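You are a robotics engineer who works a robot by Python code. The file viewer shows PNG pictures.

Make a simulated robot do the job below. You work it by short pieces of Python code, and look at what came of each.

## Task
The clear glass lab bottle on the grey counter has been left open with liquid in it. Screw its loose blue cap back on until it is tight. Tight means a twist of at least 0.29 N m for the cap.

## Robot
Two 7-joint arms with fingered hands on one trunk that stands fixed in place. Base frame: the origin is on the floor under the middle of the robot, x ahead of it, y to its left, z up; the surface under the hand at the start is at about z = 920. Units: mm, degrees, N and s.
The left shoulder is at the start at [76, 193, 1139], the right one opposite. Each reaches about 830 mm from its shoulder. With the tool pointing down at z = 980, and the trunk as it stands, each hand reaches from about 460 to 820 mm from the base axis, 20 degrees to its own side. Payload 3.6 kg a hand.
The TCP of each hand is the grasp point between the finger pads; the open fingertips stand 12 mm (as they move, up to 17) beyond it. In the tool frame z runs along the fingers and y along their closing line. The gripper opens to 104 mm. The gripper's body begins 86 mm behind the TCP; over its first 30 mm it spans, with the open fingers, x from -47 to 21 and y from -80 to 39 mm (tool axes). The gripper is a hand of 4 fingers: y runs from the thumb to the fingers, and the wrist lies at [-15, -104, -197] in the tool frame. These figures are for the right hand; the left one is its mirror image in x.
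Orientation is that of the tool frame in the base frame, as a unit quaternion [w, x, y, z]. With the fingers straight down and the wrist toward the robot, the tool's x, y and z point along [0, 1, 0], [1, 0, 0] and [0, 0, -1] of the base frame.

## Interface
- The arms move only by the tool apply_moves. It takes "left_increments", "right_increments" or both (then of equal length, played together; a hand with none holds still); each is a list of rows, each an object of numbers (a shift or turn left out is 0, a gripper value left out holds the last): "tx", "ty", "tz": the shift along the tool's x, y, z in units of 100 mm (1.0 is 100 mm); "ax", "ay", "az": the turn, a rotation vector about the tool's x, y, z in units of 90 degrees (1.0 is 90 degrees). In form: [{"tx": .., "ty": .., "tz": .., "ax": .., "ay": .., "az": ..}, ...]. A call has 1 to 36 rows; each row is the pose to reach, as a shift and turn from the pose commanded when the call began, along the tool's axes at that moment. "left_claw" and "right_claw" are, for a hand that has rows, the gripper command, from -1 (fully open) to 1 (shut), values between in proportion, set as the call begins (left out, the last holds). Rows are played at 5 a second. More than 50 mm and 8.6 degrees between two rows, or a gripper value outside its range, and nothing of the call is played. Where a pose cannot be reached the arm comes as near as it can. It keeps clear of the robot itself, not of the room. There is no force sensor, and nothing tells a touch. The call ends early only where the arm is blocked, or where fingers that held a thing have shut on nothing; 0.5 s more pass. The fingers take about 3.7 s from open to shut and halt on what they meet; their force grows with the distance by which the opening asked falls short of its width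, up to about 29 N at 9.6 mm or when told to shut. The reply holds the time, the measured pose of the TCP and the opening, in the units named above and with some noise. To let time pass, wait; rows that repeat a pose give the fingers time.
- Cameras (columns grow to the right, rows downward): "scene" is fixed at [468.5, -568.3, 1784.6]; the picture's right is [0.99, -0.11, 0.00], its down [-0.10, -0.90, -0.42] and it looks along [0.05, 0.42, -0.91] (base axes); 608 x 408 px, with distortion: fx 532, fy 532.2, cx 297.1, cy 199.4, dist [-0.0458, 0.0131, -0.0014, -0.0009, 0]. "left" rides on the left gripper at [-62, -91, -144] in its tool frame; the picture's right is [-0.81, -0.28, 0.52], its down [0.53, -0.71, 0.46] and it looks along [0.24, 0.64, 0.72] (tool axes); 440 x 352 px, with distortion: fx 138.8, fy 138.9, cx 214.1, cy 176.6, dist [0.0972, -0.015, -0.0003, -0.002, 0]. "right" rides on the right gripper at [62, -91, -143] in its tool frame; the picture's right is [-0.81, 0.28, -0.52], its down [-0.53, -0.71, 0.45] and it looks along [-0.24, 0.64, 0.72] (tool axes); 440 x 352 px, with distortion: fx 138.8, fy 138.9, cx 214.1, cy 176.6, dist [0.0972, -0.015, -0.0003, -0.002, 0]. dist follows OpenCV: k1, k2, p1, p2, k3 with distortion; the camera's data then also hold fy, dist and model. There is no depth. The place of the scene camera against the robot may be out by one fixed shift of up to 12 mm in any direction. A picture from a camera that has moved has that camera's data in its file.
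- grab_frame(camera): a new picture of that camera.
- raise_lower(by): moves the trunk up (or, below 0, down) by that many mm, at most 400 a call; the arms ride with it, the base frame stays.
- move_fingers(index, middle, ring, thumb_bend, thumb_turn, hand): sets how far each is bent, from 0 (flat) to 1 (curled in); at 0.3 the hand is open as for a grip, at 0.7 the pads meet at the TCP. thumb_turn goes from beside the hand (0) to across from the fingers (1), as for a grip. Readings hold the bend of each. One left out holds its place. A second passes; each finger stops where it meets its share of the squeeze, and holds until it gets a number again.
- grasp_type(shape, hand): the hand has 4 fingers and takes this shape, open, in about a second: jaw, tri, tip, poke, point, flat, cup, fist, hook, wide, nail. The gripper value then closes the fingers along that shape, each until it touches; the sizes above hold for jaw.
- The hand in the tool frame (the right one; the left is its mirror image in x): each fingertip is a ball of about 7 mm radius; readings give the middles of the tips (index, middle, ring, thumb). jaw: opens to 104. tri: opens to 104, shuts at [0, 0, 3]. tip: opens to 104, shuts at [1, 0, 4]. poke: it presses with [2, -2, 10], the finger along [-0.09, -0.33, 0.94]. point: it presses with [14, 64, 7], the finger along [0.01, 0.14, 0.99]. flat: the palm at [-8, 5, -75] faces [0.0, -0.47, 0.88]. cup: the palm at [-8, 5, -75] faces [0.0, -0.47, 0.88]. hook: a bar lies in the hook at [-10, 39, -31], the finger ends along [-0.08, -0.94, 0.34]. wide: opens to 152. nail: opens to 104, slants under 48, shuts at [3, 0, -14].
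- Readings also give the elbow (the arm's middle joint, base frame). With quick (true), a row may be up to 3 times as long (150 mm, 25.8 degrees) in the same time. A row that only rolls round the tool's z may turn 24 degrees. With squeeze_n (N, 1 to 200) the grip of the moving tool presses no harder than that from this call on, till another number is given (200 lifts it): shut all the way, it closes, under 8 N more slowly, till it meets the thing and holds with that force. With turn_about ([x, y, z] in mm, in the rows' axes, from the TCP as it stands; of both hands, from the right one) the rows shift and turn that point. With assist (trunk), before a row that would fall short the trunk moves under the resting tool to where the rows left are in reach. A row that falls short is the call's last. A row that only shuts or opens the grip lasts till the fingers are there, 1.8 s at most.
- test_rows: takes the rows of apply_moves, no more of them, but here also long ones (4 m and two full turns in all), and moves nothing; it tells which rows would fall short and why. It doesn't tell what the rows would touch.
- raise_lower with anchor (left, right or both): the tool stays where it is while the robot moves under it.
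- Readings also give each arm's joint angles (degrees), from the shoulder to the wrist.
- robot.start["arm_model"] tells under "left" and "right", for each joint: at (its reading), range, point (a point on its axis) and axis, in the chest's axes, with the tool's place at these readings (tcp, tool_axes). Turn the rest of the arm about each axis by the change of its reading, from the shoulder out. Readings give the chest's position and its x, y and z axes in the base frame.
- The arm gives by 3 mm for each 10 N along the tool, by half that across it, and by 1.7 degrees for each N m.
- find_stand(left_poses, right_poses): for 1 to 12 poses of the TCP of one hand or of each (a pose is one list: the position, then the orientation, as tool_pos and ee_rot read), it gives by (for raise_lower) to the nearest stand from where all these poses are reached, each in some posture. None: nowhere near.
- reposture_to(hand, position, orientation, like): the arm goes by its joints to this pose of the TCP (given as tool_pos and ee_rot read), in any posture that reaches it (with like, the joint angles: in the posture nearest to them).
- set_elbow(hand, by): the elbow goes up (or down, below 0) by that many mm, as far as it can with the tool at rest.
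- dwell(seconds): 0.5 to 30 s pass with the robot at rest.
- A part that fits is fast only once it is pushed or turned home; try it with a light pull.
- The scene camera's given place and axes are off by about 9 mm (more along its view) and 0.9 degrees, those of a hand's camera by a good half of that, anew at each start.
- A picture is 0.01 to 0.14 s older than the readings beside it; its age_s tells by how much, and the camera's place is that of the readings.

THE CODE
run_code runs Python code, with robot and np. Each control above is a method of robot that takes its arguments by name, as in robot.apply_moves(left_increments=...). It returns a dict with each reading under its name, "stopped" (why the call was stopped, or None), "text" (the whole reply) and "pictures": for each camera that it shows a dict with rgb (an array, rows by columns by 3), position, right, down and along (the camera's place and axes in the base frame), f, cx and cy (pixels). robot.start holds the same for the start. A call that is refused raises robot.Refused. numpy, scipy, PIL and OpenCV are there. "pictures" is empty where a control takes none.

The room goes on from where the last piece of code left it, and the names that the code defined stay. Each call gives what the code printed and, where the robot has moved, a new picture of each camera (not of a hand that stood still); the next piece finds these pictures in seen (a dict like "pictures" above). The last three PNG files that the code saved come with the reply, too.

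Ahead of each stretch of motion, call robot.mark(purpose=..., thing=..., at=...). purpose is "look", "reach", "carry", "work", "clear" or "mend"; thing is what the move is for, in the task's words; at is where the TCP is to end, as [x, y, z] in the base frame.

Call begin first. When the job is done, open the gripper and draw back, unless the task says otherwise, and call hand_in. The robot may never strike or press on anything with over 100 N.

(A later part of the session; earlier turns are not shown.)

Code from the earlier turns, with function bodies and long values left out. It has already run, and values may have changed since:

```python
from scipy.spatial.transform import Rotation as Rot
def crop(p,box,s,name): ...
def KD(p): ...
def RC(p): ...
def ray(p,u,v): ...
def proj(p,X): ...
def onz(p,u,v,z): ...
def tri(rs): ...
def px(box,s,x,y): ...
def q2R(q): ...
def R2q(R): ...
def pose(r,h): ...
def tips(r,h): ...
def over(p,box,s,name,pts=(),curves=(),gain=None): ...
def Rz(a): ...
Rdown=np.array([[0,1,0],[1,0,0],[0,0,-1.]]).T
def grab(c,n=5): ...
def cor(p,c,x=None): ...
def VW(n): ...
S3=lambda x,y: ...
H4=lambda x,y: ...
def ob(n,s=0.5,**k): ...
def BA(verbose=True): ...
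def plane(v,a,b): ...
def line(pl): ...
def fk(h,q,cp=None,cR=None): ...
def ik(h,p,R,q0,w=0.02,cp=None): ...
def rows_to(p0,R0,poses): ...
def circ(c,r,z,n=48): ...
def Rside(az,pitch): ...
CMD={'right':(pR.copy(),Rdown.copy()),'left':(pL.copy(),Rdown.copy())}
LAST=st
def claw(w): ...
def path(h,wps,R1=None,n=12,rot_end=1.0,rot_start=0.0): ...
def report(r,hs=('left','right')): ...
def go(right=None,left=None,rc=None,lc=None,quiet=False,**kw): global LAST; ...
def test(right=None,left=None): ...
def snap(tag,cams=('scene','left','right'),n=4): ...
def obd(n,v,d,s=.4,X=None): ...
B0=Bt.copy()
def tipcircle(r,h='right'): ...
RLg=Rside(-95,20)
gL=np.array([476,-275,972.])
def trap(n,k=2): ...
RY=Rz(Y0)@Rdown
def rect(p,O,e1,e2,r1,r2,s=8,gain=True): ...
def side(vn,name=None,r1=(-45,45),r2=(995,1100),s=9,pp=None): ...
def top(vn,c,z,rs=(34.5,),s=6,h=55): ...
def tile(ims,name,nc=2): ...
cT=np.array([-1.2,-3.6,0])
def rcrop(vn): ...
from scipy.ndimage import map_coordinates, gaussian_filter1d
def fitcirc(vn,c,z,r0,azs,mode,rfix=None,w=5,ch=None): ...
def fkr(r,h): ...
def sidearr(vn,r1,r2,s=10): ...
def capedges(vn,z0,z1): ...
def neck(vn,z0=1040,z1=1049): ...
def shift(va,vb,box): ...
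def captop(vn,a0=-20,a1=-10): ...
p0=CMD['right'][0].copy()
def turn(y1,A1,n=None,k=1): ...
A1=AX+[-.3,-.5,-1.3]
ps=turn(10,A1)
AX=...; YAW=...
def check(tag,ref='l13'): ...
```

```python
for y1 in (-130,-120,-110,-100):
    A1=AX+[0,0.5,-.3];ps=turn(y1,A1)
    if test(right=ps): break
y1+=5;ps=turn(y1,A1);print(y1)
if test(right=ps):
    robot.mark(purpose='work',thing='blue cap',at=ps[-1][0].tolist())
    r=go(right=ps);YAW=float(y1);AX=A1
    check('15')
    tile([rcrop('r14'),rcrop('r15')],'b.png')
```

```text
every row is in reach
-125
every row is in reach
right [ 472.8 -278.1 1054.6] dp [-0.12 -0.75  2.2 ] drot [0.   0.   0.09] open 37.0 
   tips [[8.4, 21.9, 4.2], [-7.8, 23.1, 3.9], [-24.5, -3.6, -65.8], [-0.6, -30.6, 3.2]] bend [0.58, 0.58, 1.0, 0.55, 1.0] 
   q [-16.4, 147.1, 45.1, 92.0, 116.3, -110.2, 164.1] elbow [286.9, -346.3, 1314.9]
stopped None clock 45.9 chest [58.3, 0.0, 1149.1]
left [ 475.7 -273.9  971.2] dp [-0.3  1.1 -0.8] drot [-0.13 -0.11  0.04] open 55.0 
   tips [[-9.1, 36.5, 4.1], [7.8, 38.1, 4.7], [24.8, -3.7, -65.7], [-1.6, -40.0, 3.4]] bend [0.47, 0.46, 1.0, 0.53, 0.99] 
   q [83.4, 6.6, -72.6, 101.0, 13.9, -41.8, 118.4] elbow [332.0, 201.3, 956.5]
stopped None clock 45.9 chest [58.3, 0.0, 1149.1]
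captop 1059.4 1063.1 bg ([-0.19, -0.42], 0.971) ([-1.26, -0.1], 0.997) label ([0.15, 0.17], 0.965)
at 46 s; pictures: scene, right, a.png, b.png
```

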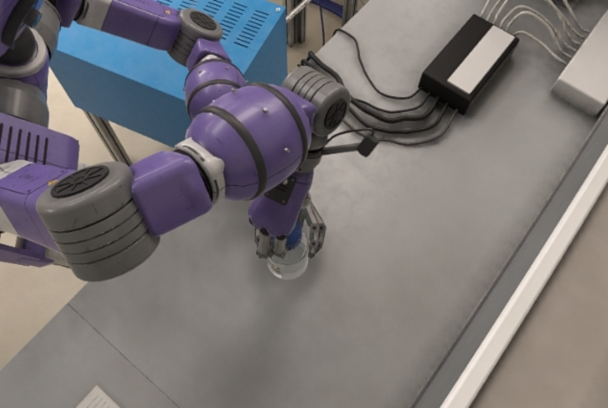

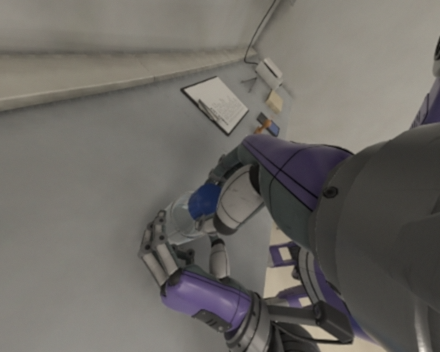

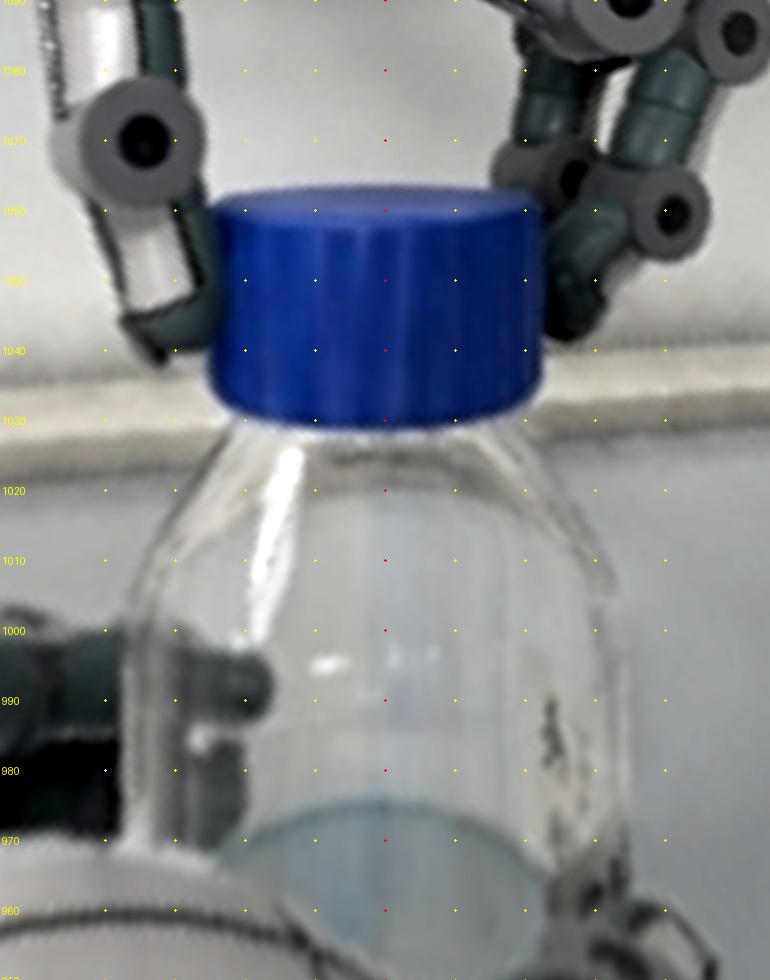

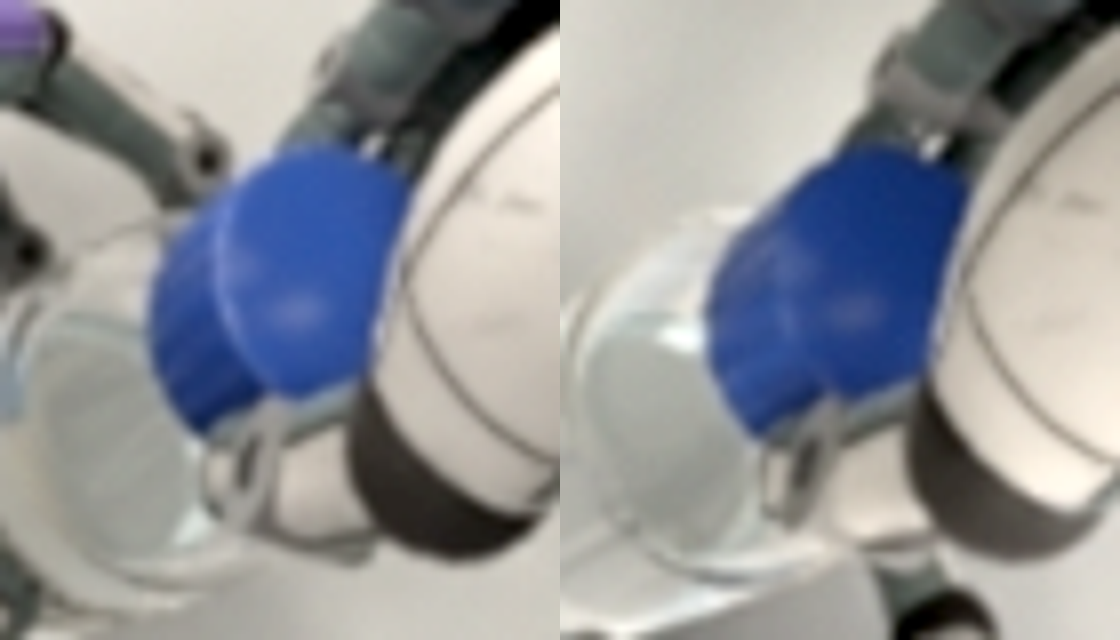

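```python
def rows_to(p0,R0,poses):
    out=[];prev=np.zeros(3)
    for p,R in poses:
        t=R0.T@(np.array(p)-p0)/100;a=Rot.from_matrix(R0.T@R).as_rotvec(degrees=True)
        n=np.linalg.norm(a)
        if n>1:
            a2=a/n*(n-360)
            if np.linalg.norm(a2-prev)<np.linalg.norm(a-prev): a=a2
        prev=a;a=np.round(a/90,6)
        out.append(dict(tx=float(t[0]),ty=float(t[1]),tz=float(t[2]),ax=float(a[0]),ay=float(a[1]),az=float(a[2])))
    return out
A1=np.array([474.3,-273.8,1052.8]);ps=turn(145,A1,n=15,k=2)
if test(right=ps):
    robot.mark(purpose='reach',thing='blue cap',at=ps[-1][0].tolist())
    go(right=[(CMD['right'][0]+[0,0,1],CMD['right'][1])],rc=claw(66))
    if LAST['right_opening']>58:
        r=go(right=ps);YAW=145.;AX=A1
        check('16')
```

```text
every row is in reach
right [ 472.2 -277.5 1054.1] dp [-0.72 -0.15  0.7 ] drot [-0.07 -0.22  0.31] open 64.8 
   tips [[9.4, 39.5, 4.7], [-8.3, 40.6, 4.3], [-24.4, -7.5, -55.2], [0.3, -40.6, 3.0]] bend [0.45, 0.45, 0.96, 0.45, 1.0] 
   q [-16.3, 147.0, 45.0, 92.3, 116.2, -110.0, 164.2] elbow [286.9, -346.3, 1314.9]
stopped None clock 47.3 chest [58.3, -0.2, 1149.0]
right [ 468.8 -272.9 1053.3] dp [-1.86 -0.18  0.5 ] drot [ 0.05 -0.1   0.13] open 65.1 
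   tips [[7.9, 39.6, 3.7], [-8.3, 40.6, 4.3], [-24.4, -7.5, -55.2], [0.3, -40.6, 3.0]] bend [0.45, 0.45, 0.95, 0.45, 1.0] 
   q [-32.5, 132.7, 65.5, 73.3, 141.0, -110.3, -116.3] elbow [286.7, -405.4, 1232.9]
stopped None clock 50.7 chest [58.4, -0.2, 1148.9]
left [ 476.3 -273.8  971.3] dp [ 0.3  1.2 -0.7] drot [-0.1   0.14 -0.04] open 54.9 
   tips [[-9.1, 36.5, 4.1], [7.8, 38.1, 4.7], [24.8, -3.7, -65.7], [-0.5, -39.6, 2.9]] bend [0.47, 0.46, 1.0, 0.53, 0.99] 
   q [83.4, 6.6, -72.6, 101.0, 14.0, -42.0, 118.4] elbow [332.0, 201.3, 956.5]
stopped None clock 50.7 chest [58.4, -0.2, 1148.9]
captop 1063.0 1064.2 bg ([0.13, 0.07], 0.995) ([-0.43, 0.08], 0.998) label ([0.02, 0.02], 0.982)
at 51 s; pictures: scene, right, a.png
```

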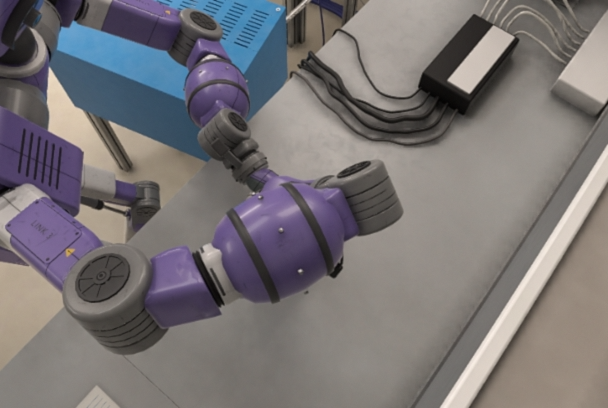

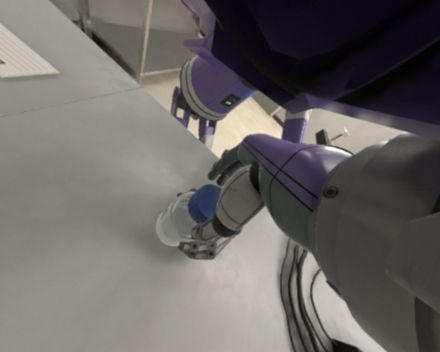

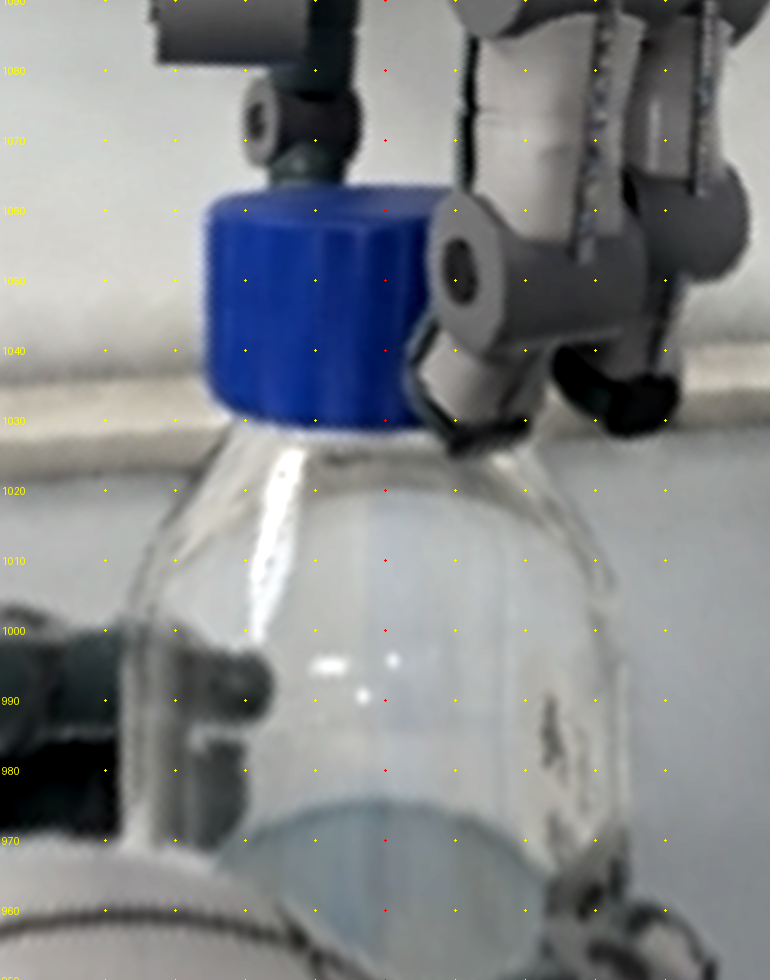

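```python
robot.mark(purpose='work',thing='blue cap',at=CMD['right'][0].tolist())
go(right=[CMD['right']],rc=1,squeeze_n=20);print(tipcircle(LAST))
snap('17',('left','right'))
A1=AX+[0,0,-1.6];ps=turn(75,A1)
if test(right=ps):
    r=go(right=ps);YAW=75.;AX=A1
    check('18','l16')
    tile([rcrop('r17'),rcrop('r18')],'b.png')
```

```text
right [ 468.6 -273.  1053.3] dp [-2.06 -0.28  0.5 ] drot [ 0.05 -0.1   0.13] open 35.7 
   tips [[9.0, 20.5, 4.6], [-8.9, 21.6, 4.1], [-25.4, -6.9, -60.7], [0.0, -33.0, 3.7]] bend [0.6, 0.59, 0.99, 0.55, 1.0] 
   q [-32.5, 132.7, 65.5, 73.3, 141.0, -110.3, -116.3] elbow [286.7, -405.4, 1232.9]
stopped None clock 52.8 chest [58.3, -0.2, 1148.9]
(array([-1.56, -5.23]), np.float64(27.814333345981666))
every row is in reach
right [ 473.  -269.3 1053.4] dp [-1.07  0.71  2.2 ] drot [ 0.45 -0.06 -0.06] open 34.0 
   tips [[9.0, 20.5, 4.6], [-8.9, 21.6, 4.1], [-25.3, -4.1, -65.6], [0.1, -32.1, 2.9]] bend [0.6, 0.58, 1.0, 0.55, 1.0] 
   q [-17.9, 111.9, 56.7, 97.4, 134.5, -70.5, -53.5] elbow [188.6, -472.2, 1220.7]
stopped None clock 55.3 chest [58.3, 0.0, 1148.9]
left [ 476.1 -274.   971.3] dp [ 0.1  1.  -0.7] drot [-0.05  0.09 -0.11] open 54.9 
   tips [[-8.0, 36.7, 4.1], [7.8, 38.1, 4.7], [24.8, -3.7, -65.7], [-0.3, -38.6, 3.7]] bend [0.47, 0.46, 1.0, 0.53, 0.99] 
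   q [83.5, 6.6, -72.6, 100.9, 14.1, -41.9, 118.4] elbow [334.9, 203.1, 957.5]
stopped None clock 55.3 chest [58.3, 0.0, 1148.9]
captop 1063.6 1062.3 bg ([-0.37, -0.33], 0.985) ([-0.64, -0.36], 0.997) label ([-0.03, 0.01], 0.976)
at 55 s; pictures: scene, right, a.png, b.png
```

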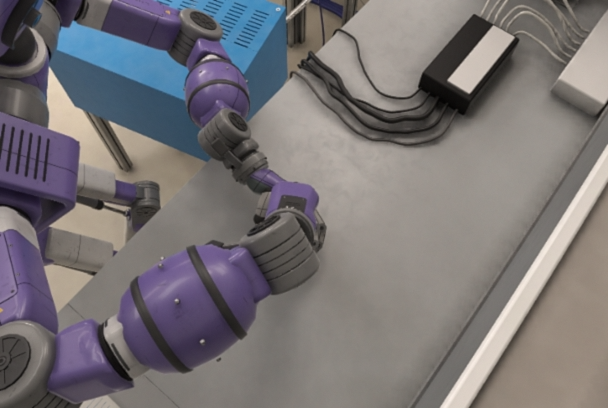

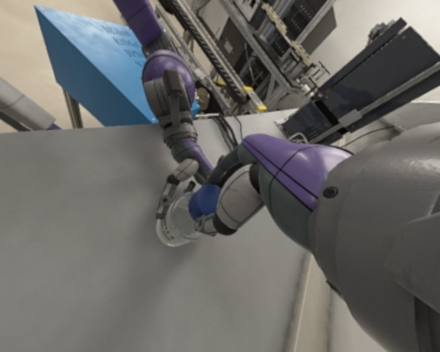

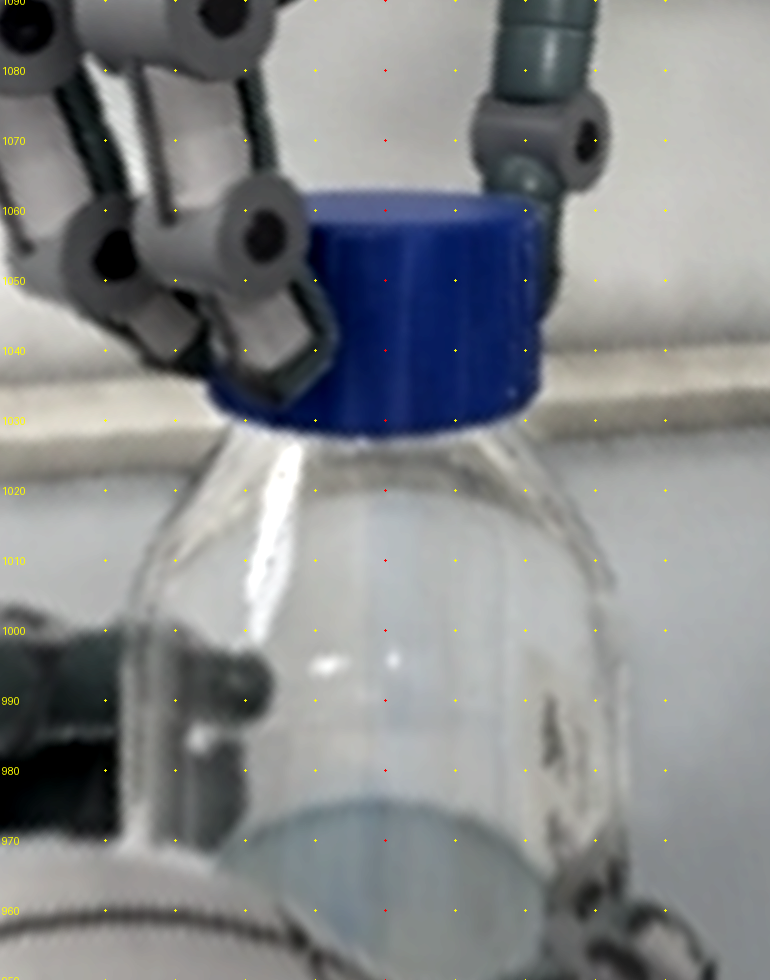

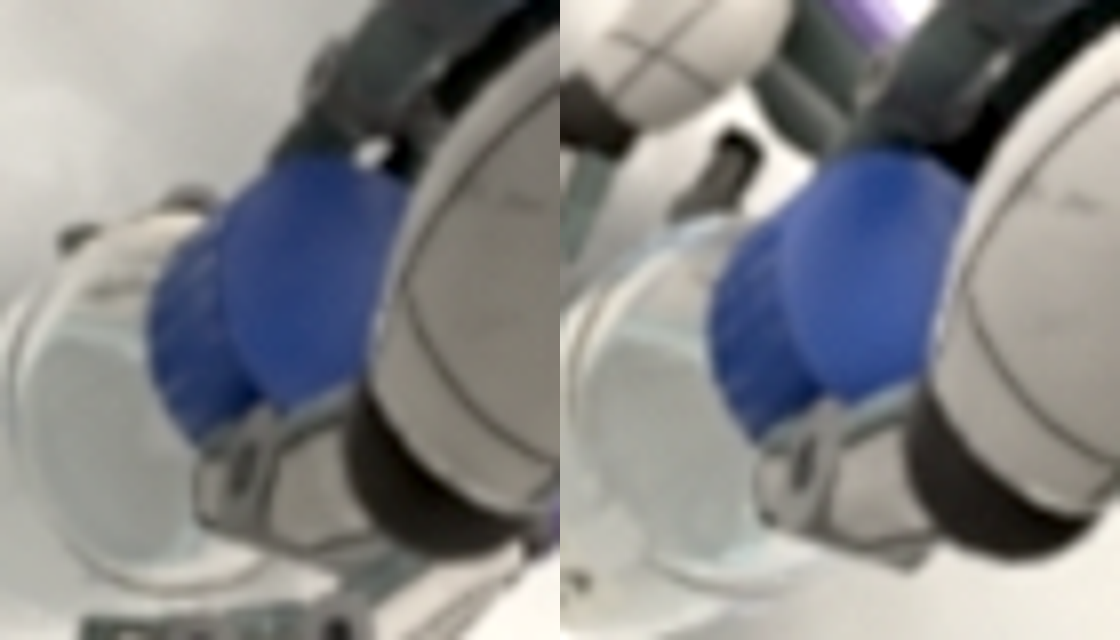

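```python
def twist(r):
    p,R=pose(r,'right');dz=Rot.from_matrix(R@CMD['right'][1].T).as_rotvec(degrees=True)[2]
    t=np.array(r['right_fingertips']);return dz,(t[0,0]+t[1,0])/2-t[3,0]
cT=np.array([-1.2,-4.5,0]);AX=CMD['right'][0]+CMD['right'][1]@cT
prev='r18'
for tag,y1,A1 in (('19',10,[474.2,-274,1050.8]),('20',-55,[474,-274,1050.2])):
    ps=turn(y1,A1)
    if not test(right=ps): break
    robot.mark(purpose='work',thing='blue cap',at=ps[-1][0].tolist())
    r=go(right=ps);YAW=float(y1);AX=np.array(A1)
    check(tag,'l16');tw=twist(r);print('twist',tw)
    tile([rcrop(prev),rcrop('r'+tag)],'b.png');prev='r'+tag
    lb=shift('l16','l'+tag,(224,200,245,220))
    if r['stopped'] or tw[0]>.35 or abs(tw[1])>2 or lb is None or np.hypot(*lb[0])>.5: break
```

```text
every row is in reach
right [ 479.  -271.9 1052.8] dp [0.58 0.14 2.  ] drot [-0.13 -0.34 -0.02] open 34.1 
   tips [[9.0, 20.5, 4.6], [-8.9, 21.6, 4.1], [-25.3, -4.1, -65.6], [0.1, -32.1, 2.9]] bend [0.6, 0.59, 1.0, 0.55, 1.0] 
   q [-3.4, 106.9, 48.4, 122.6, 86.4, -63.5, 39.2] elbow [153.7, -482.0, 1222.0]
stopped None clock 57.5 chest [58.1, -0.1, 1149.3]
left [ 475.2 -275.3  969.6] dp [-0.8 -0.3 -2.4] drot [-0.17 -0.02 -0.13] open 54.9 
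   tips [[-8.6, 37.8, 3.2], [7.8, 38.1, 4.7], [24.8, -3.7, -65.7], [-0.6, -39.2, 2.5]] bend [0.47, 0.46, 1.0, 0.53, 0.99] 
   q [83.4, 6.5, -72.6, 100.8, 14.0, -41.8, 118.3] elbow [328.7, 199.8, 957.5]
stopped None clock 57.5 chest [58.1, -0.1, 1149.3]
captop 1061.8 1061.9 bg ([-0.32, -0.4], 0.979) ([-0.9, -0.39], 0.997) label ([0.25, -0.07], 0.968)
twist (np.float64(-0.02191536837586263), np.float64(-0.05000000000000018))
every row is in reach
right [ 477.2 -276.1 1052.1] dp [-0.36  0.9   1.9 ] drot [-0.22 -0.43  1.25] open 31.3 
   tips [[8.8, 18.4, 4.2], [-8.5, 21.3, 3.7], [-25.3, -4.1, -65.6], [-9.0, -32.4, 1.5]] bend [0.61, 0.59, 1.0, 0.58, 1.0] 
   q [-6.5, 129.7, 47.3, 121.5, 83.2, -90.6, 113.0] elbow [220.5, -421.3, 1302.0]
stopped None clock 59.7 chest [58.5, -0.2, 1148.8]
left [ 473.  -275.4  970.2] dp [-3.  -0.4 -1.8] drot [ 0.02  0.26 -1.41] open 54.6 
   tips [[-8.9, 36.1, 4.2], [7.7, 39.1, 4.7], [24.8, -3.7, -65.7], [1.5, -37.6, 2.4]] bend [0.47, 0.46, 1.0, 0.56, 1.0] 
   q [84.2, 6.9, -73.1, 100.5, 15.9, -40.5, 117.7] elbow [331.3, 199.1, 962.6]
stopped None clock 59.7 chest [58.5, -0.2, 1148.8]
captop 1061.8 1057.4 bg ([-4.48, -4.93], 0.952) ([-9.63, -4.59], 0.986) label ([-0.74, 1.13], 0.823)
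twist (np.float64(1.253617507523678), np.float64(9.15))
at 60 s; pictures: scene, right, a.png, b.png
```

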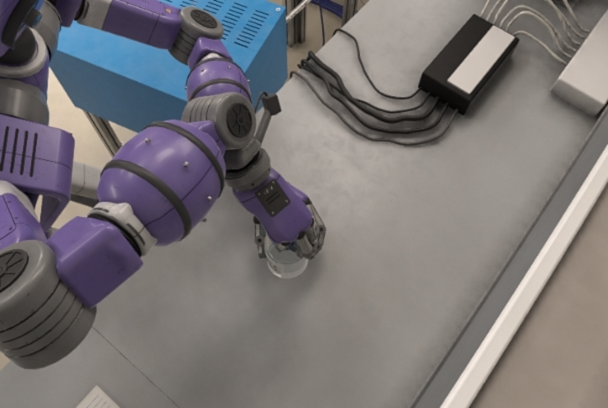

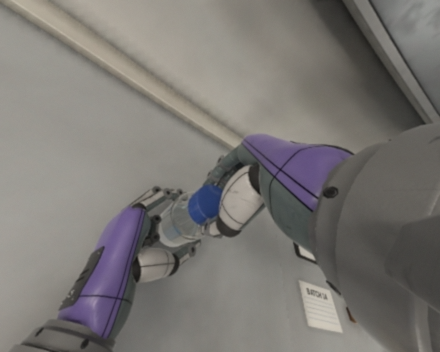

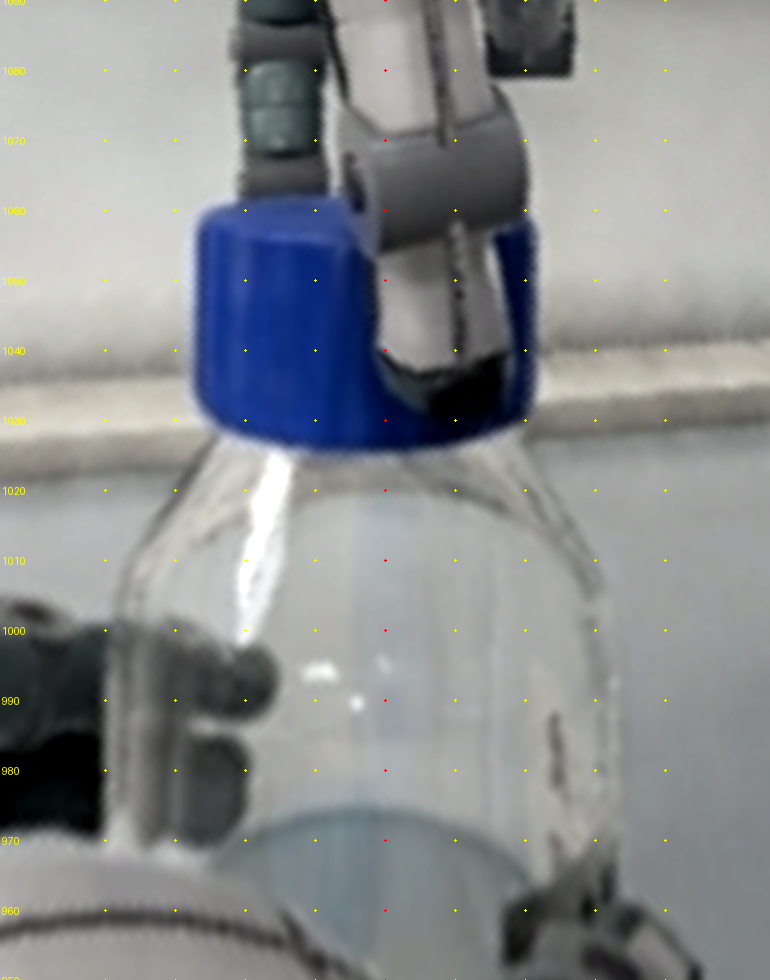

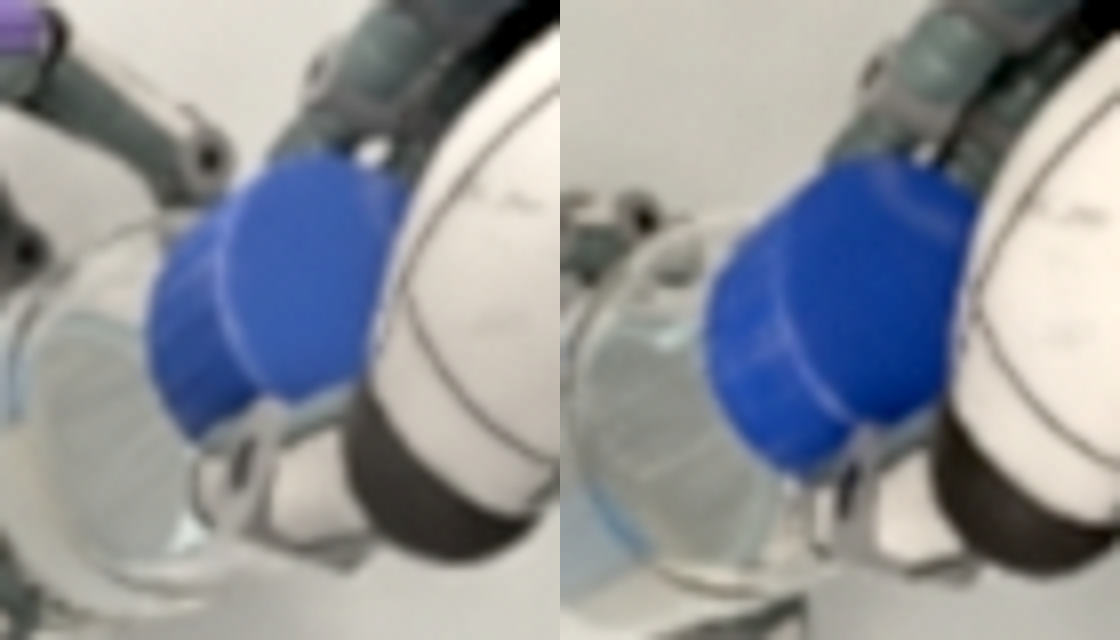

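```python
back=gL-RLg[:,2]*150+[-10,0,40]
ps=path('left',[gL-RLg[:,2]*70,back],n=9)
if test(left=ps):
    robot.mark(purpose='clear',thing='glass lab bottle',at=back.tolist())
    go(left=[CMD['left']],lc=-1)
    if LAST['left_opening']>90: go(left=ps)
report(LAST,['right'])
snap('21')
p,R=pose(LAST,'right');c=p+R@cT
cv=[circ(c,23.5,1059),circ(c,34.5,921),circ(c,34,1003)]
over(VW('l21'),(200,150,320,290),7,'a.png',curves=cv)
tile([rcrop('r20'),rcrop('r21')],'b.png')
```

```text
every row is in reach
left [ 474.1 -271.7  972.5] dp [-1.9  3.3  0.5] drot [0.07 0.25 0.27] open 101.7 
   tips [[-8.2, 59.3, 3.0], [9.1, 58.5, 3.8], [25.1, -8.0, -52.2], [-0.6, -60.2, 2.1]] bend [0.31, 0.3, 0.93, 0.3, 0.97] 
   q [83.4, 6.8, -72.5, 101.3, 14.1, -42.3, 118.4] elbow [332.0, 200.5, 959.2]
stopped None clock 61.6 chest [58.3, 0.1, 1148.8]
left [ 480.6 -133.7 1063. ] dp [ 2.32  0.88 -0.3 ] drot [0.01 0.11 0.07] open 101.7 
   tips [[-8.2, 59.3, 3.0], [9.1, 58.5, 3.8], [25.5, -7.0, -55.5], [-0.6, -60.2, 2.1]] bend [0.31, 0.3, 0.95, 0.3, 0.97] 
   q [95.2, 32.1, -66.8, 121.9, 36.9, -43.5, 116.5] elbow [331.6, 335.9, 1033.7]
stopped None clock 63.9 chest [58.3, 0.0, 1148.8]
right [ 477.4 -277.2 1051.9] dp [-0.16 -0.2   1.7 ] drot [-0.07 -0.14  0.17] open 33.6 
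   tips [[8.3, 19.9, 3.5], [-8.5, 19.5, 4.4], [-25.3, -4.1, -65.6], [-1.8, -32.8, 2.7]] bend [0.59, 0.6, 1.0, 0.58, 1.0] 
   q [-6.7, 130.0, 47.3, 120.8, 83.9, -91.1, 113.7] elbow [220.2, -420.5, 1300.6]
stopped None clock 63.9 chest [58.3, 0.0, 1148.8]
at 64 s; pictures: scene, left, a.png, b.png
```

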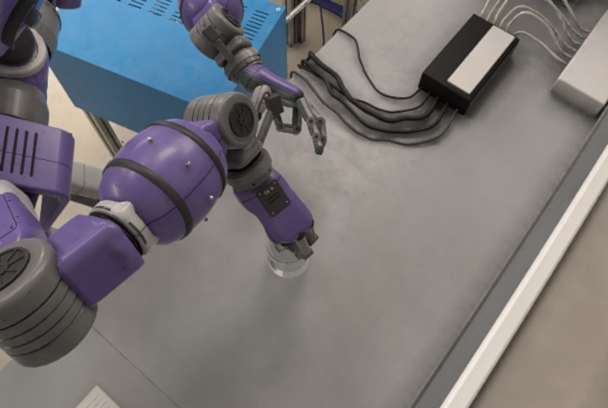

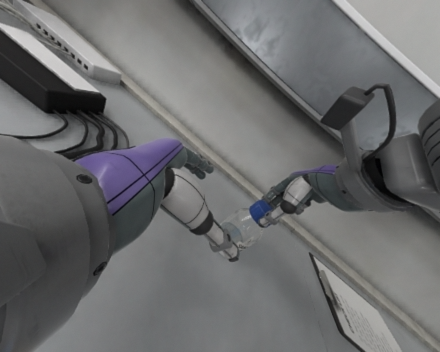

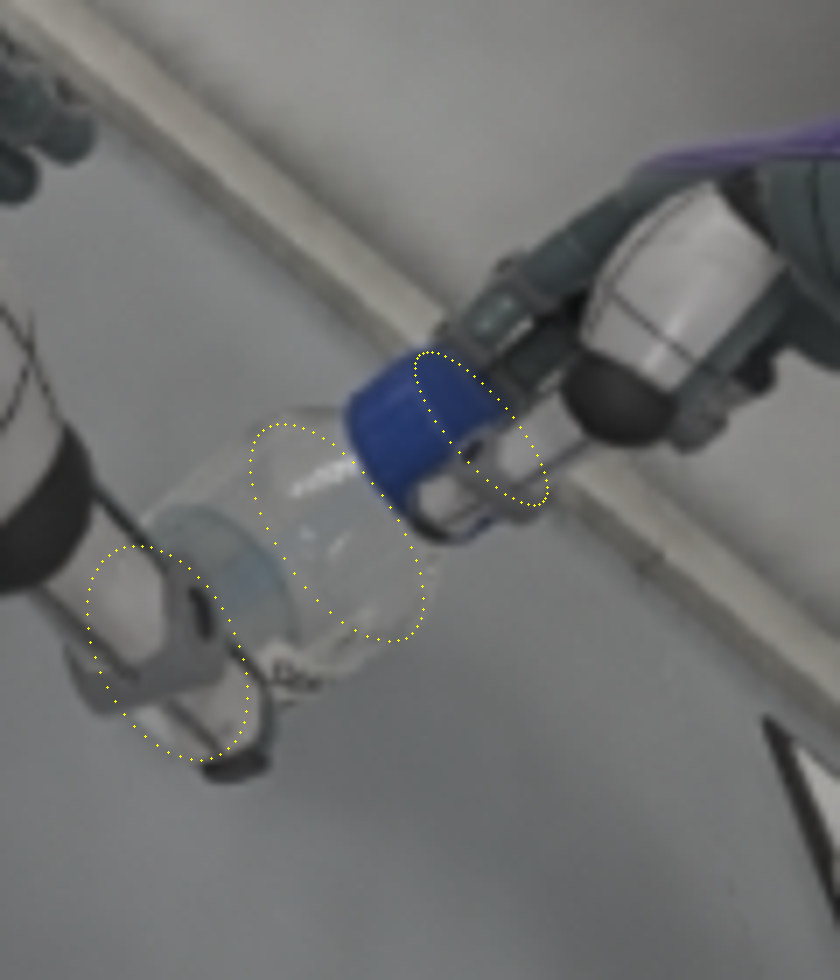

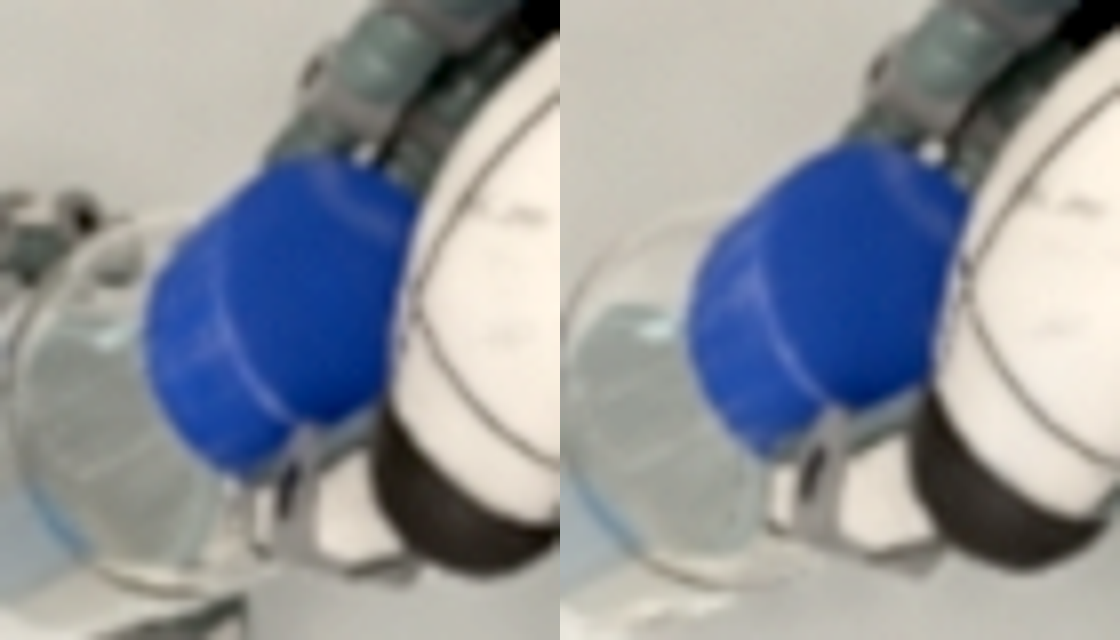

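```python
Rf=Rz(-37)@Rdown
pf=np.array([521.5,-461,1050.6])-Rf@np.array([.5,-4.5,0]);p0=CMD['right'][0].copy();d=pf-p0;d[2]=0
ps=path('right',[p0+.025*d+[0,0,19],p0+.2*d+[0,0,29],p0+.8*d+[0,0,29],p0+.975*d+[0,0,19],pf],Rf,n=17,rot_start=.1,rot_end=.9)
if test(right=ps+[(pf+[0,0,50],Rf),(pf+[-90,50,130],Rf)]):
    robot.mark(purpose='carry',thing='glass lab bottle',at=pf.tolist())
    go(right=ps)
    snap('22')
    tile([rcrop('r21'),rcrop('r22')],'b.png')
    u,v=proj(VW('l22'),B0-[0,0,50])[0].astype(int)
    cv=[circ(B0,23.5,1059),circ(B0,34.5,921)]
    over(VW('l22'),(u-45,v-45,u+45,v+45),9,'a.png',curves=cv,gain=1)
```

```text
every row is in reach
right [ 525.9 -464.4 1052.2] dp [ 1.11 -0.29  1.6 ] drot [-0.1  -0.31  0.08] open 33.7 
   tips [[8.3, 19.9, 3.5], [-9.3, 20.7, 4.2], [-25.3, -4.1, -65.6], [-0.9, -32.2, 2.6]] bend [0.59, 0.6, 1.0, 0.55, 1.0] 
   q [-3.0, 107.0, 41.3, 99.1, 73.3, -74.4, 60.3] elbow [154.1, -484.2, 1216.1]
stopped None clock 67.6 chest [58.4, -0.2, 1149.3]
at 68 s; pictures: scene, right, b.png, a.png
```

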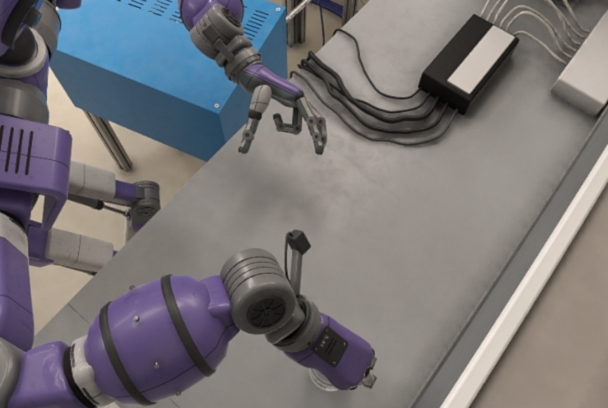

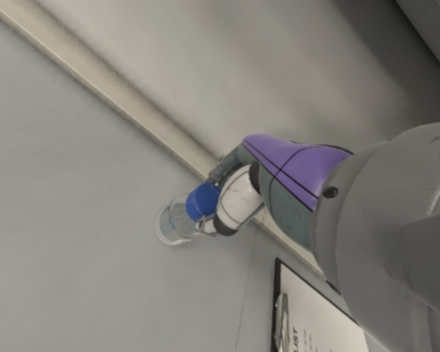

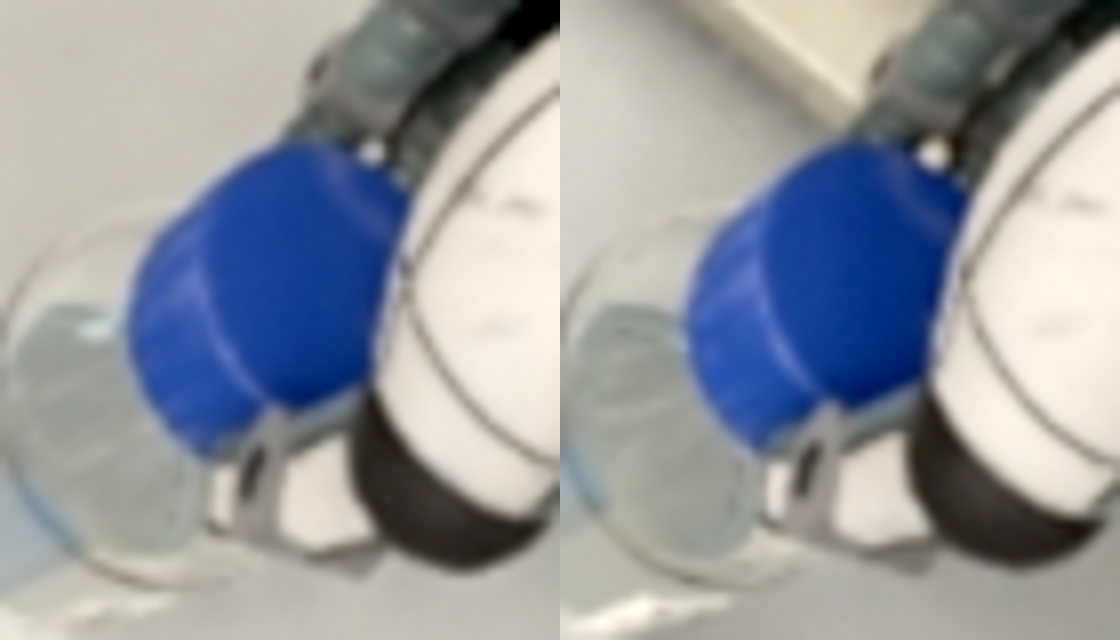

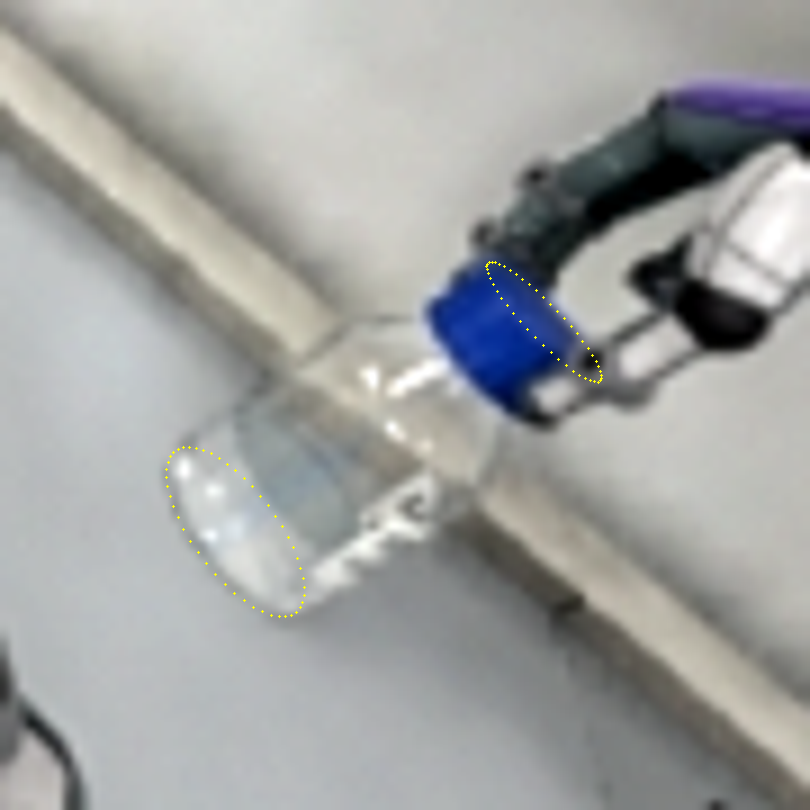

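```python
end=np.array([425,-410,1160.])
ps=path('right',[pf+[0,0,35],pf+[-20,10,68],end],n=10)
if test(right=ps):
    robot.mark(purpose='clear',thing='blue cap',at=end.tolist())
    go(right=[CMD['right']],rc=claw(72))
    if LAST['right_opening']>60: go(right=ps,rc=-1)
snap('23')
tile([over(VW(k),(295,325,370,405),7,None) for k in ('s0','s23')],'b.png')
over(VW('l23'),(u-45,v-45,u+45,v+45),9,'a.png',gain=1)
```

```text
every row is in reach
right [ 525.6 -464.1 1050.9] dp [0.81 0.01 0.3 ] drot [-0.15 -0.2  -0.02] open 72.2 
   tips [[8.5, 42.7, 4.4], [-9.3, 43.0, 4.2], [-24.6, -6.9, -55.8], [0.1, -44.3, 3.0]] bend [0.42, 0.42, 0.96, 0.43, 0.99] 
   q [-3.0, 106.8, 41.2, 99.3, 73.2, -74.4, 60.4] elbow [153.5, -485.4, 1217.9]
stopped None clock 69.0 chest [58.3, -0.2, 1149.3]
right [ 423.4 -408.8 1160.6] dp [-1.6  1.2  0.6] drot [-0.15 -0.2  -0.02] open 98.1 
   tips [[9.1, 57.1, 1.9], [-8.4, 59.4, 3.2], [-24.6, -6.9, -55.8], [-0.2, -59.1, 2.0]] bend [0.31, 0.3, 0.95, 0.33, 0.97] 
   q [18.6, 102.4, 47.1, 114.8, 81.7, -100.9, 62.9] elbow [115.4, -491.8, 1221.1]
stopped None clock 71.4 chest [58.2, -0.2, 1149.3]
at 71 s; pictures: scene, right, b.png, a.png
```

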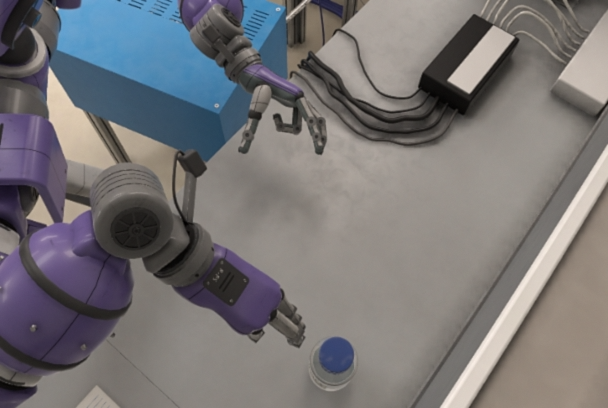

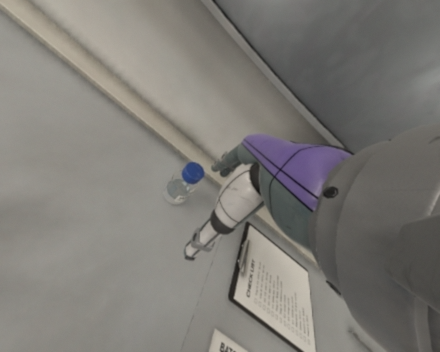

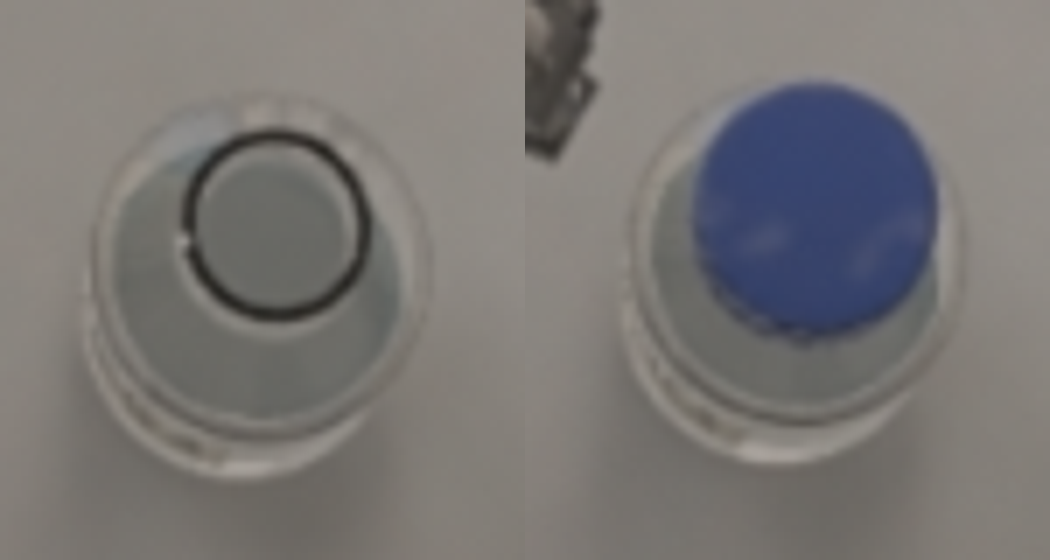

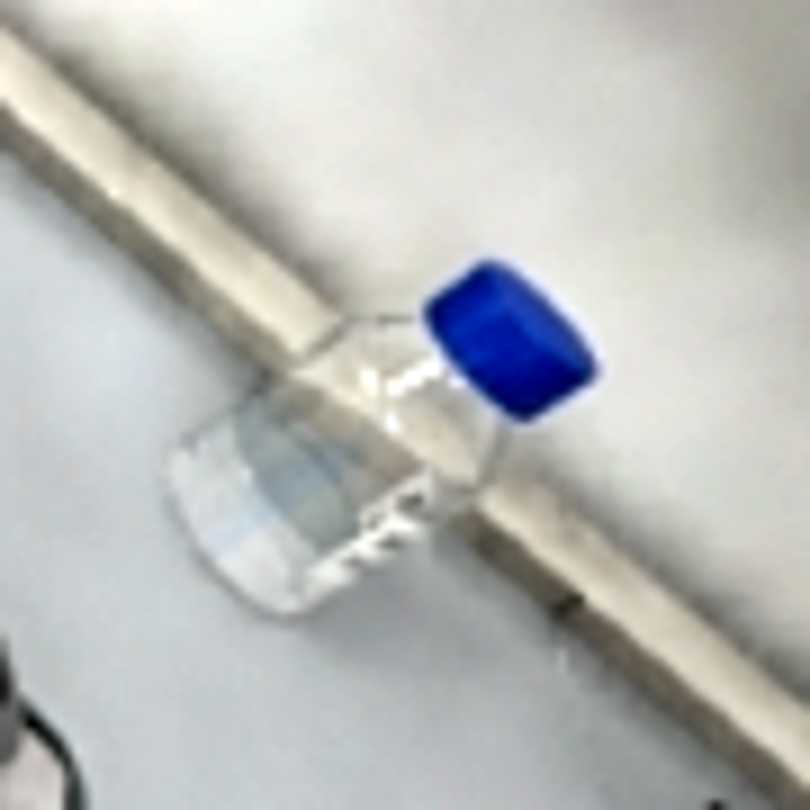

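Request:
hand_in()

```text
Handed in.
```

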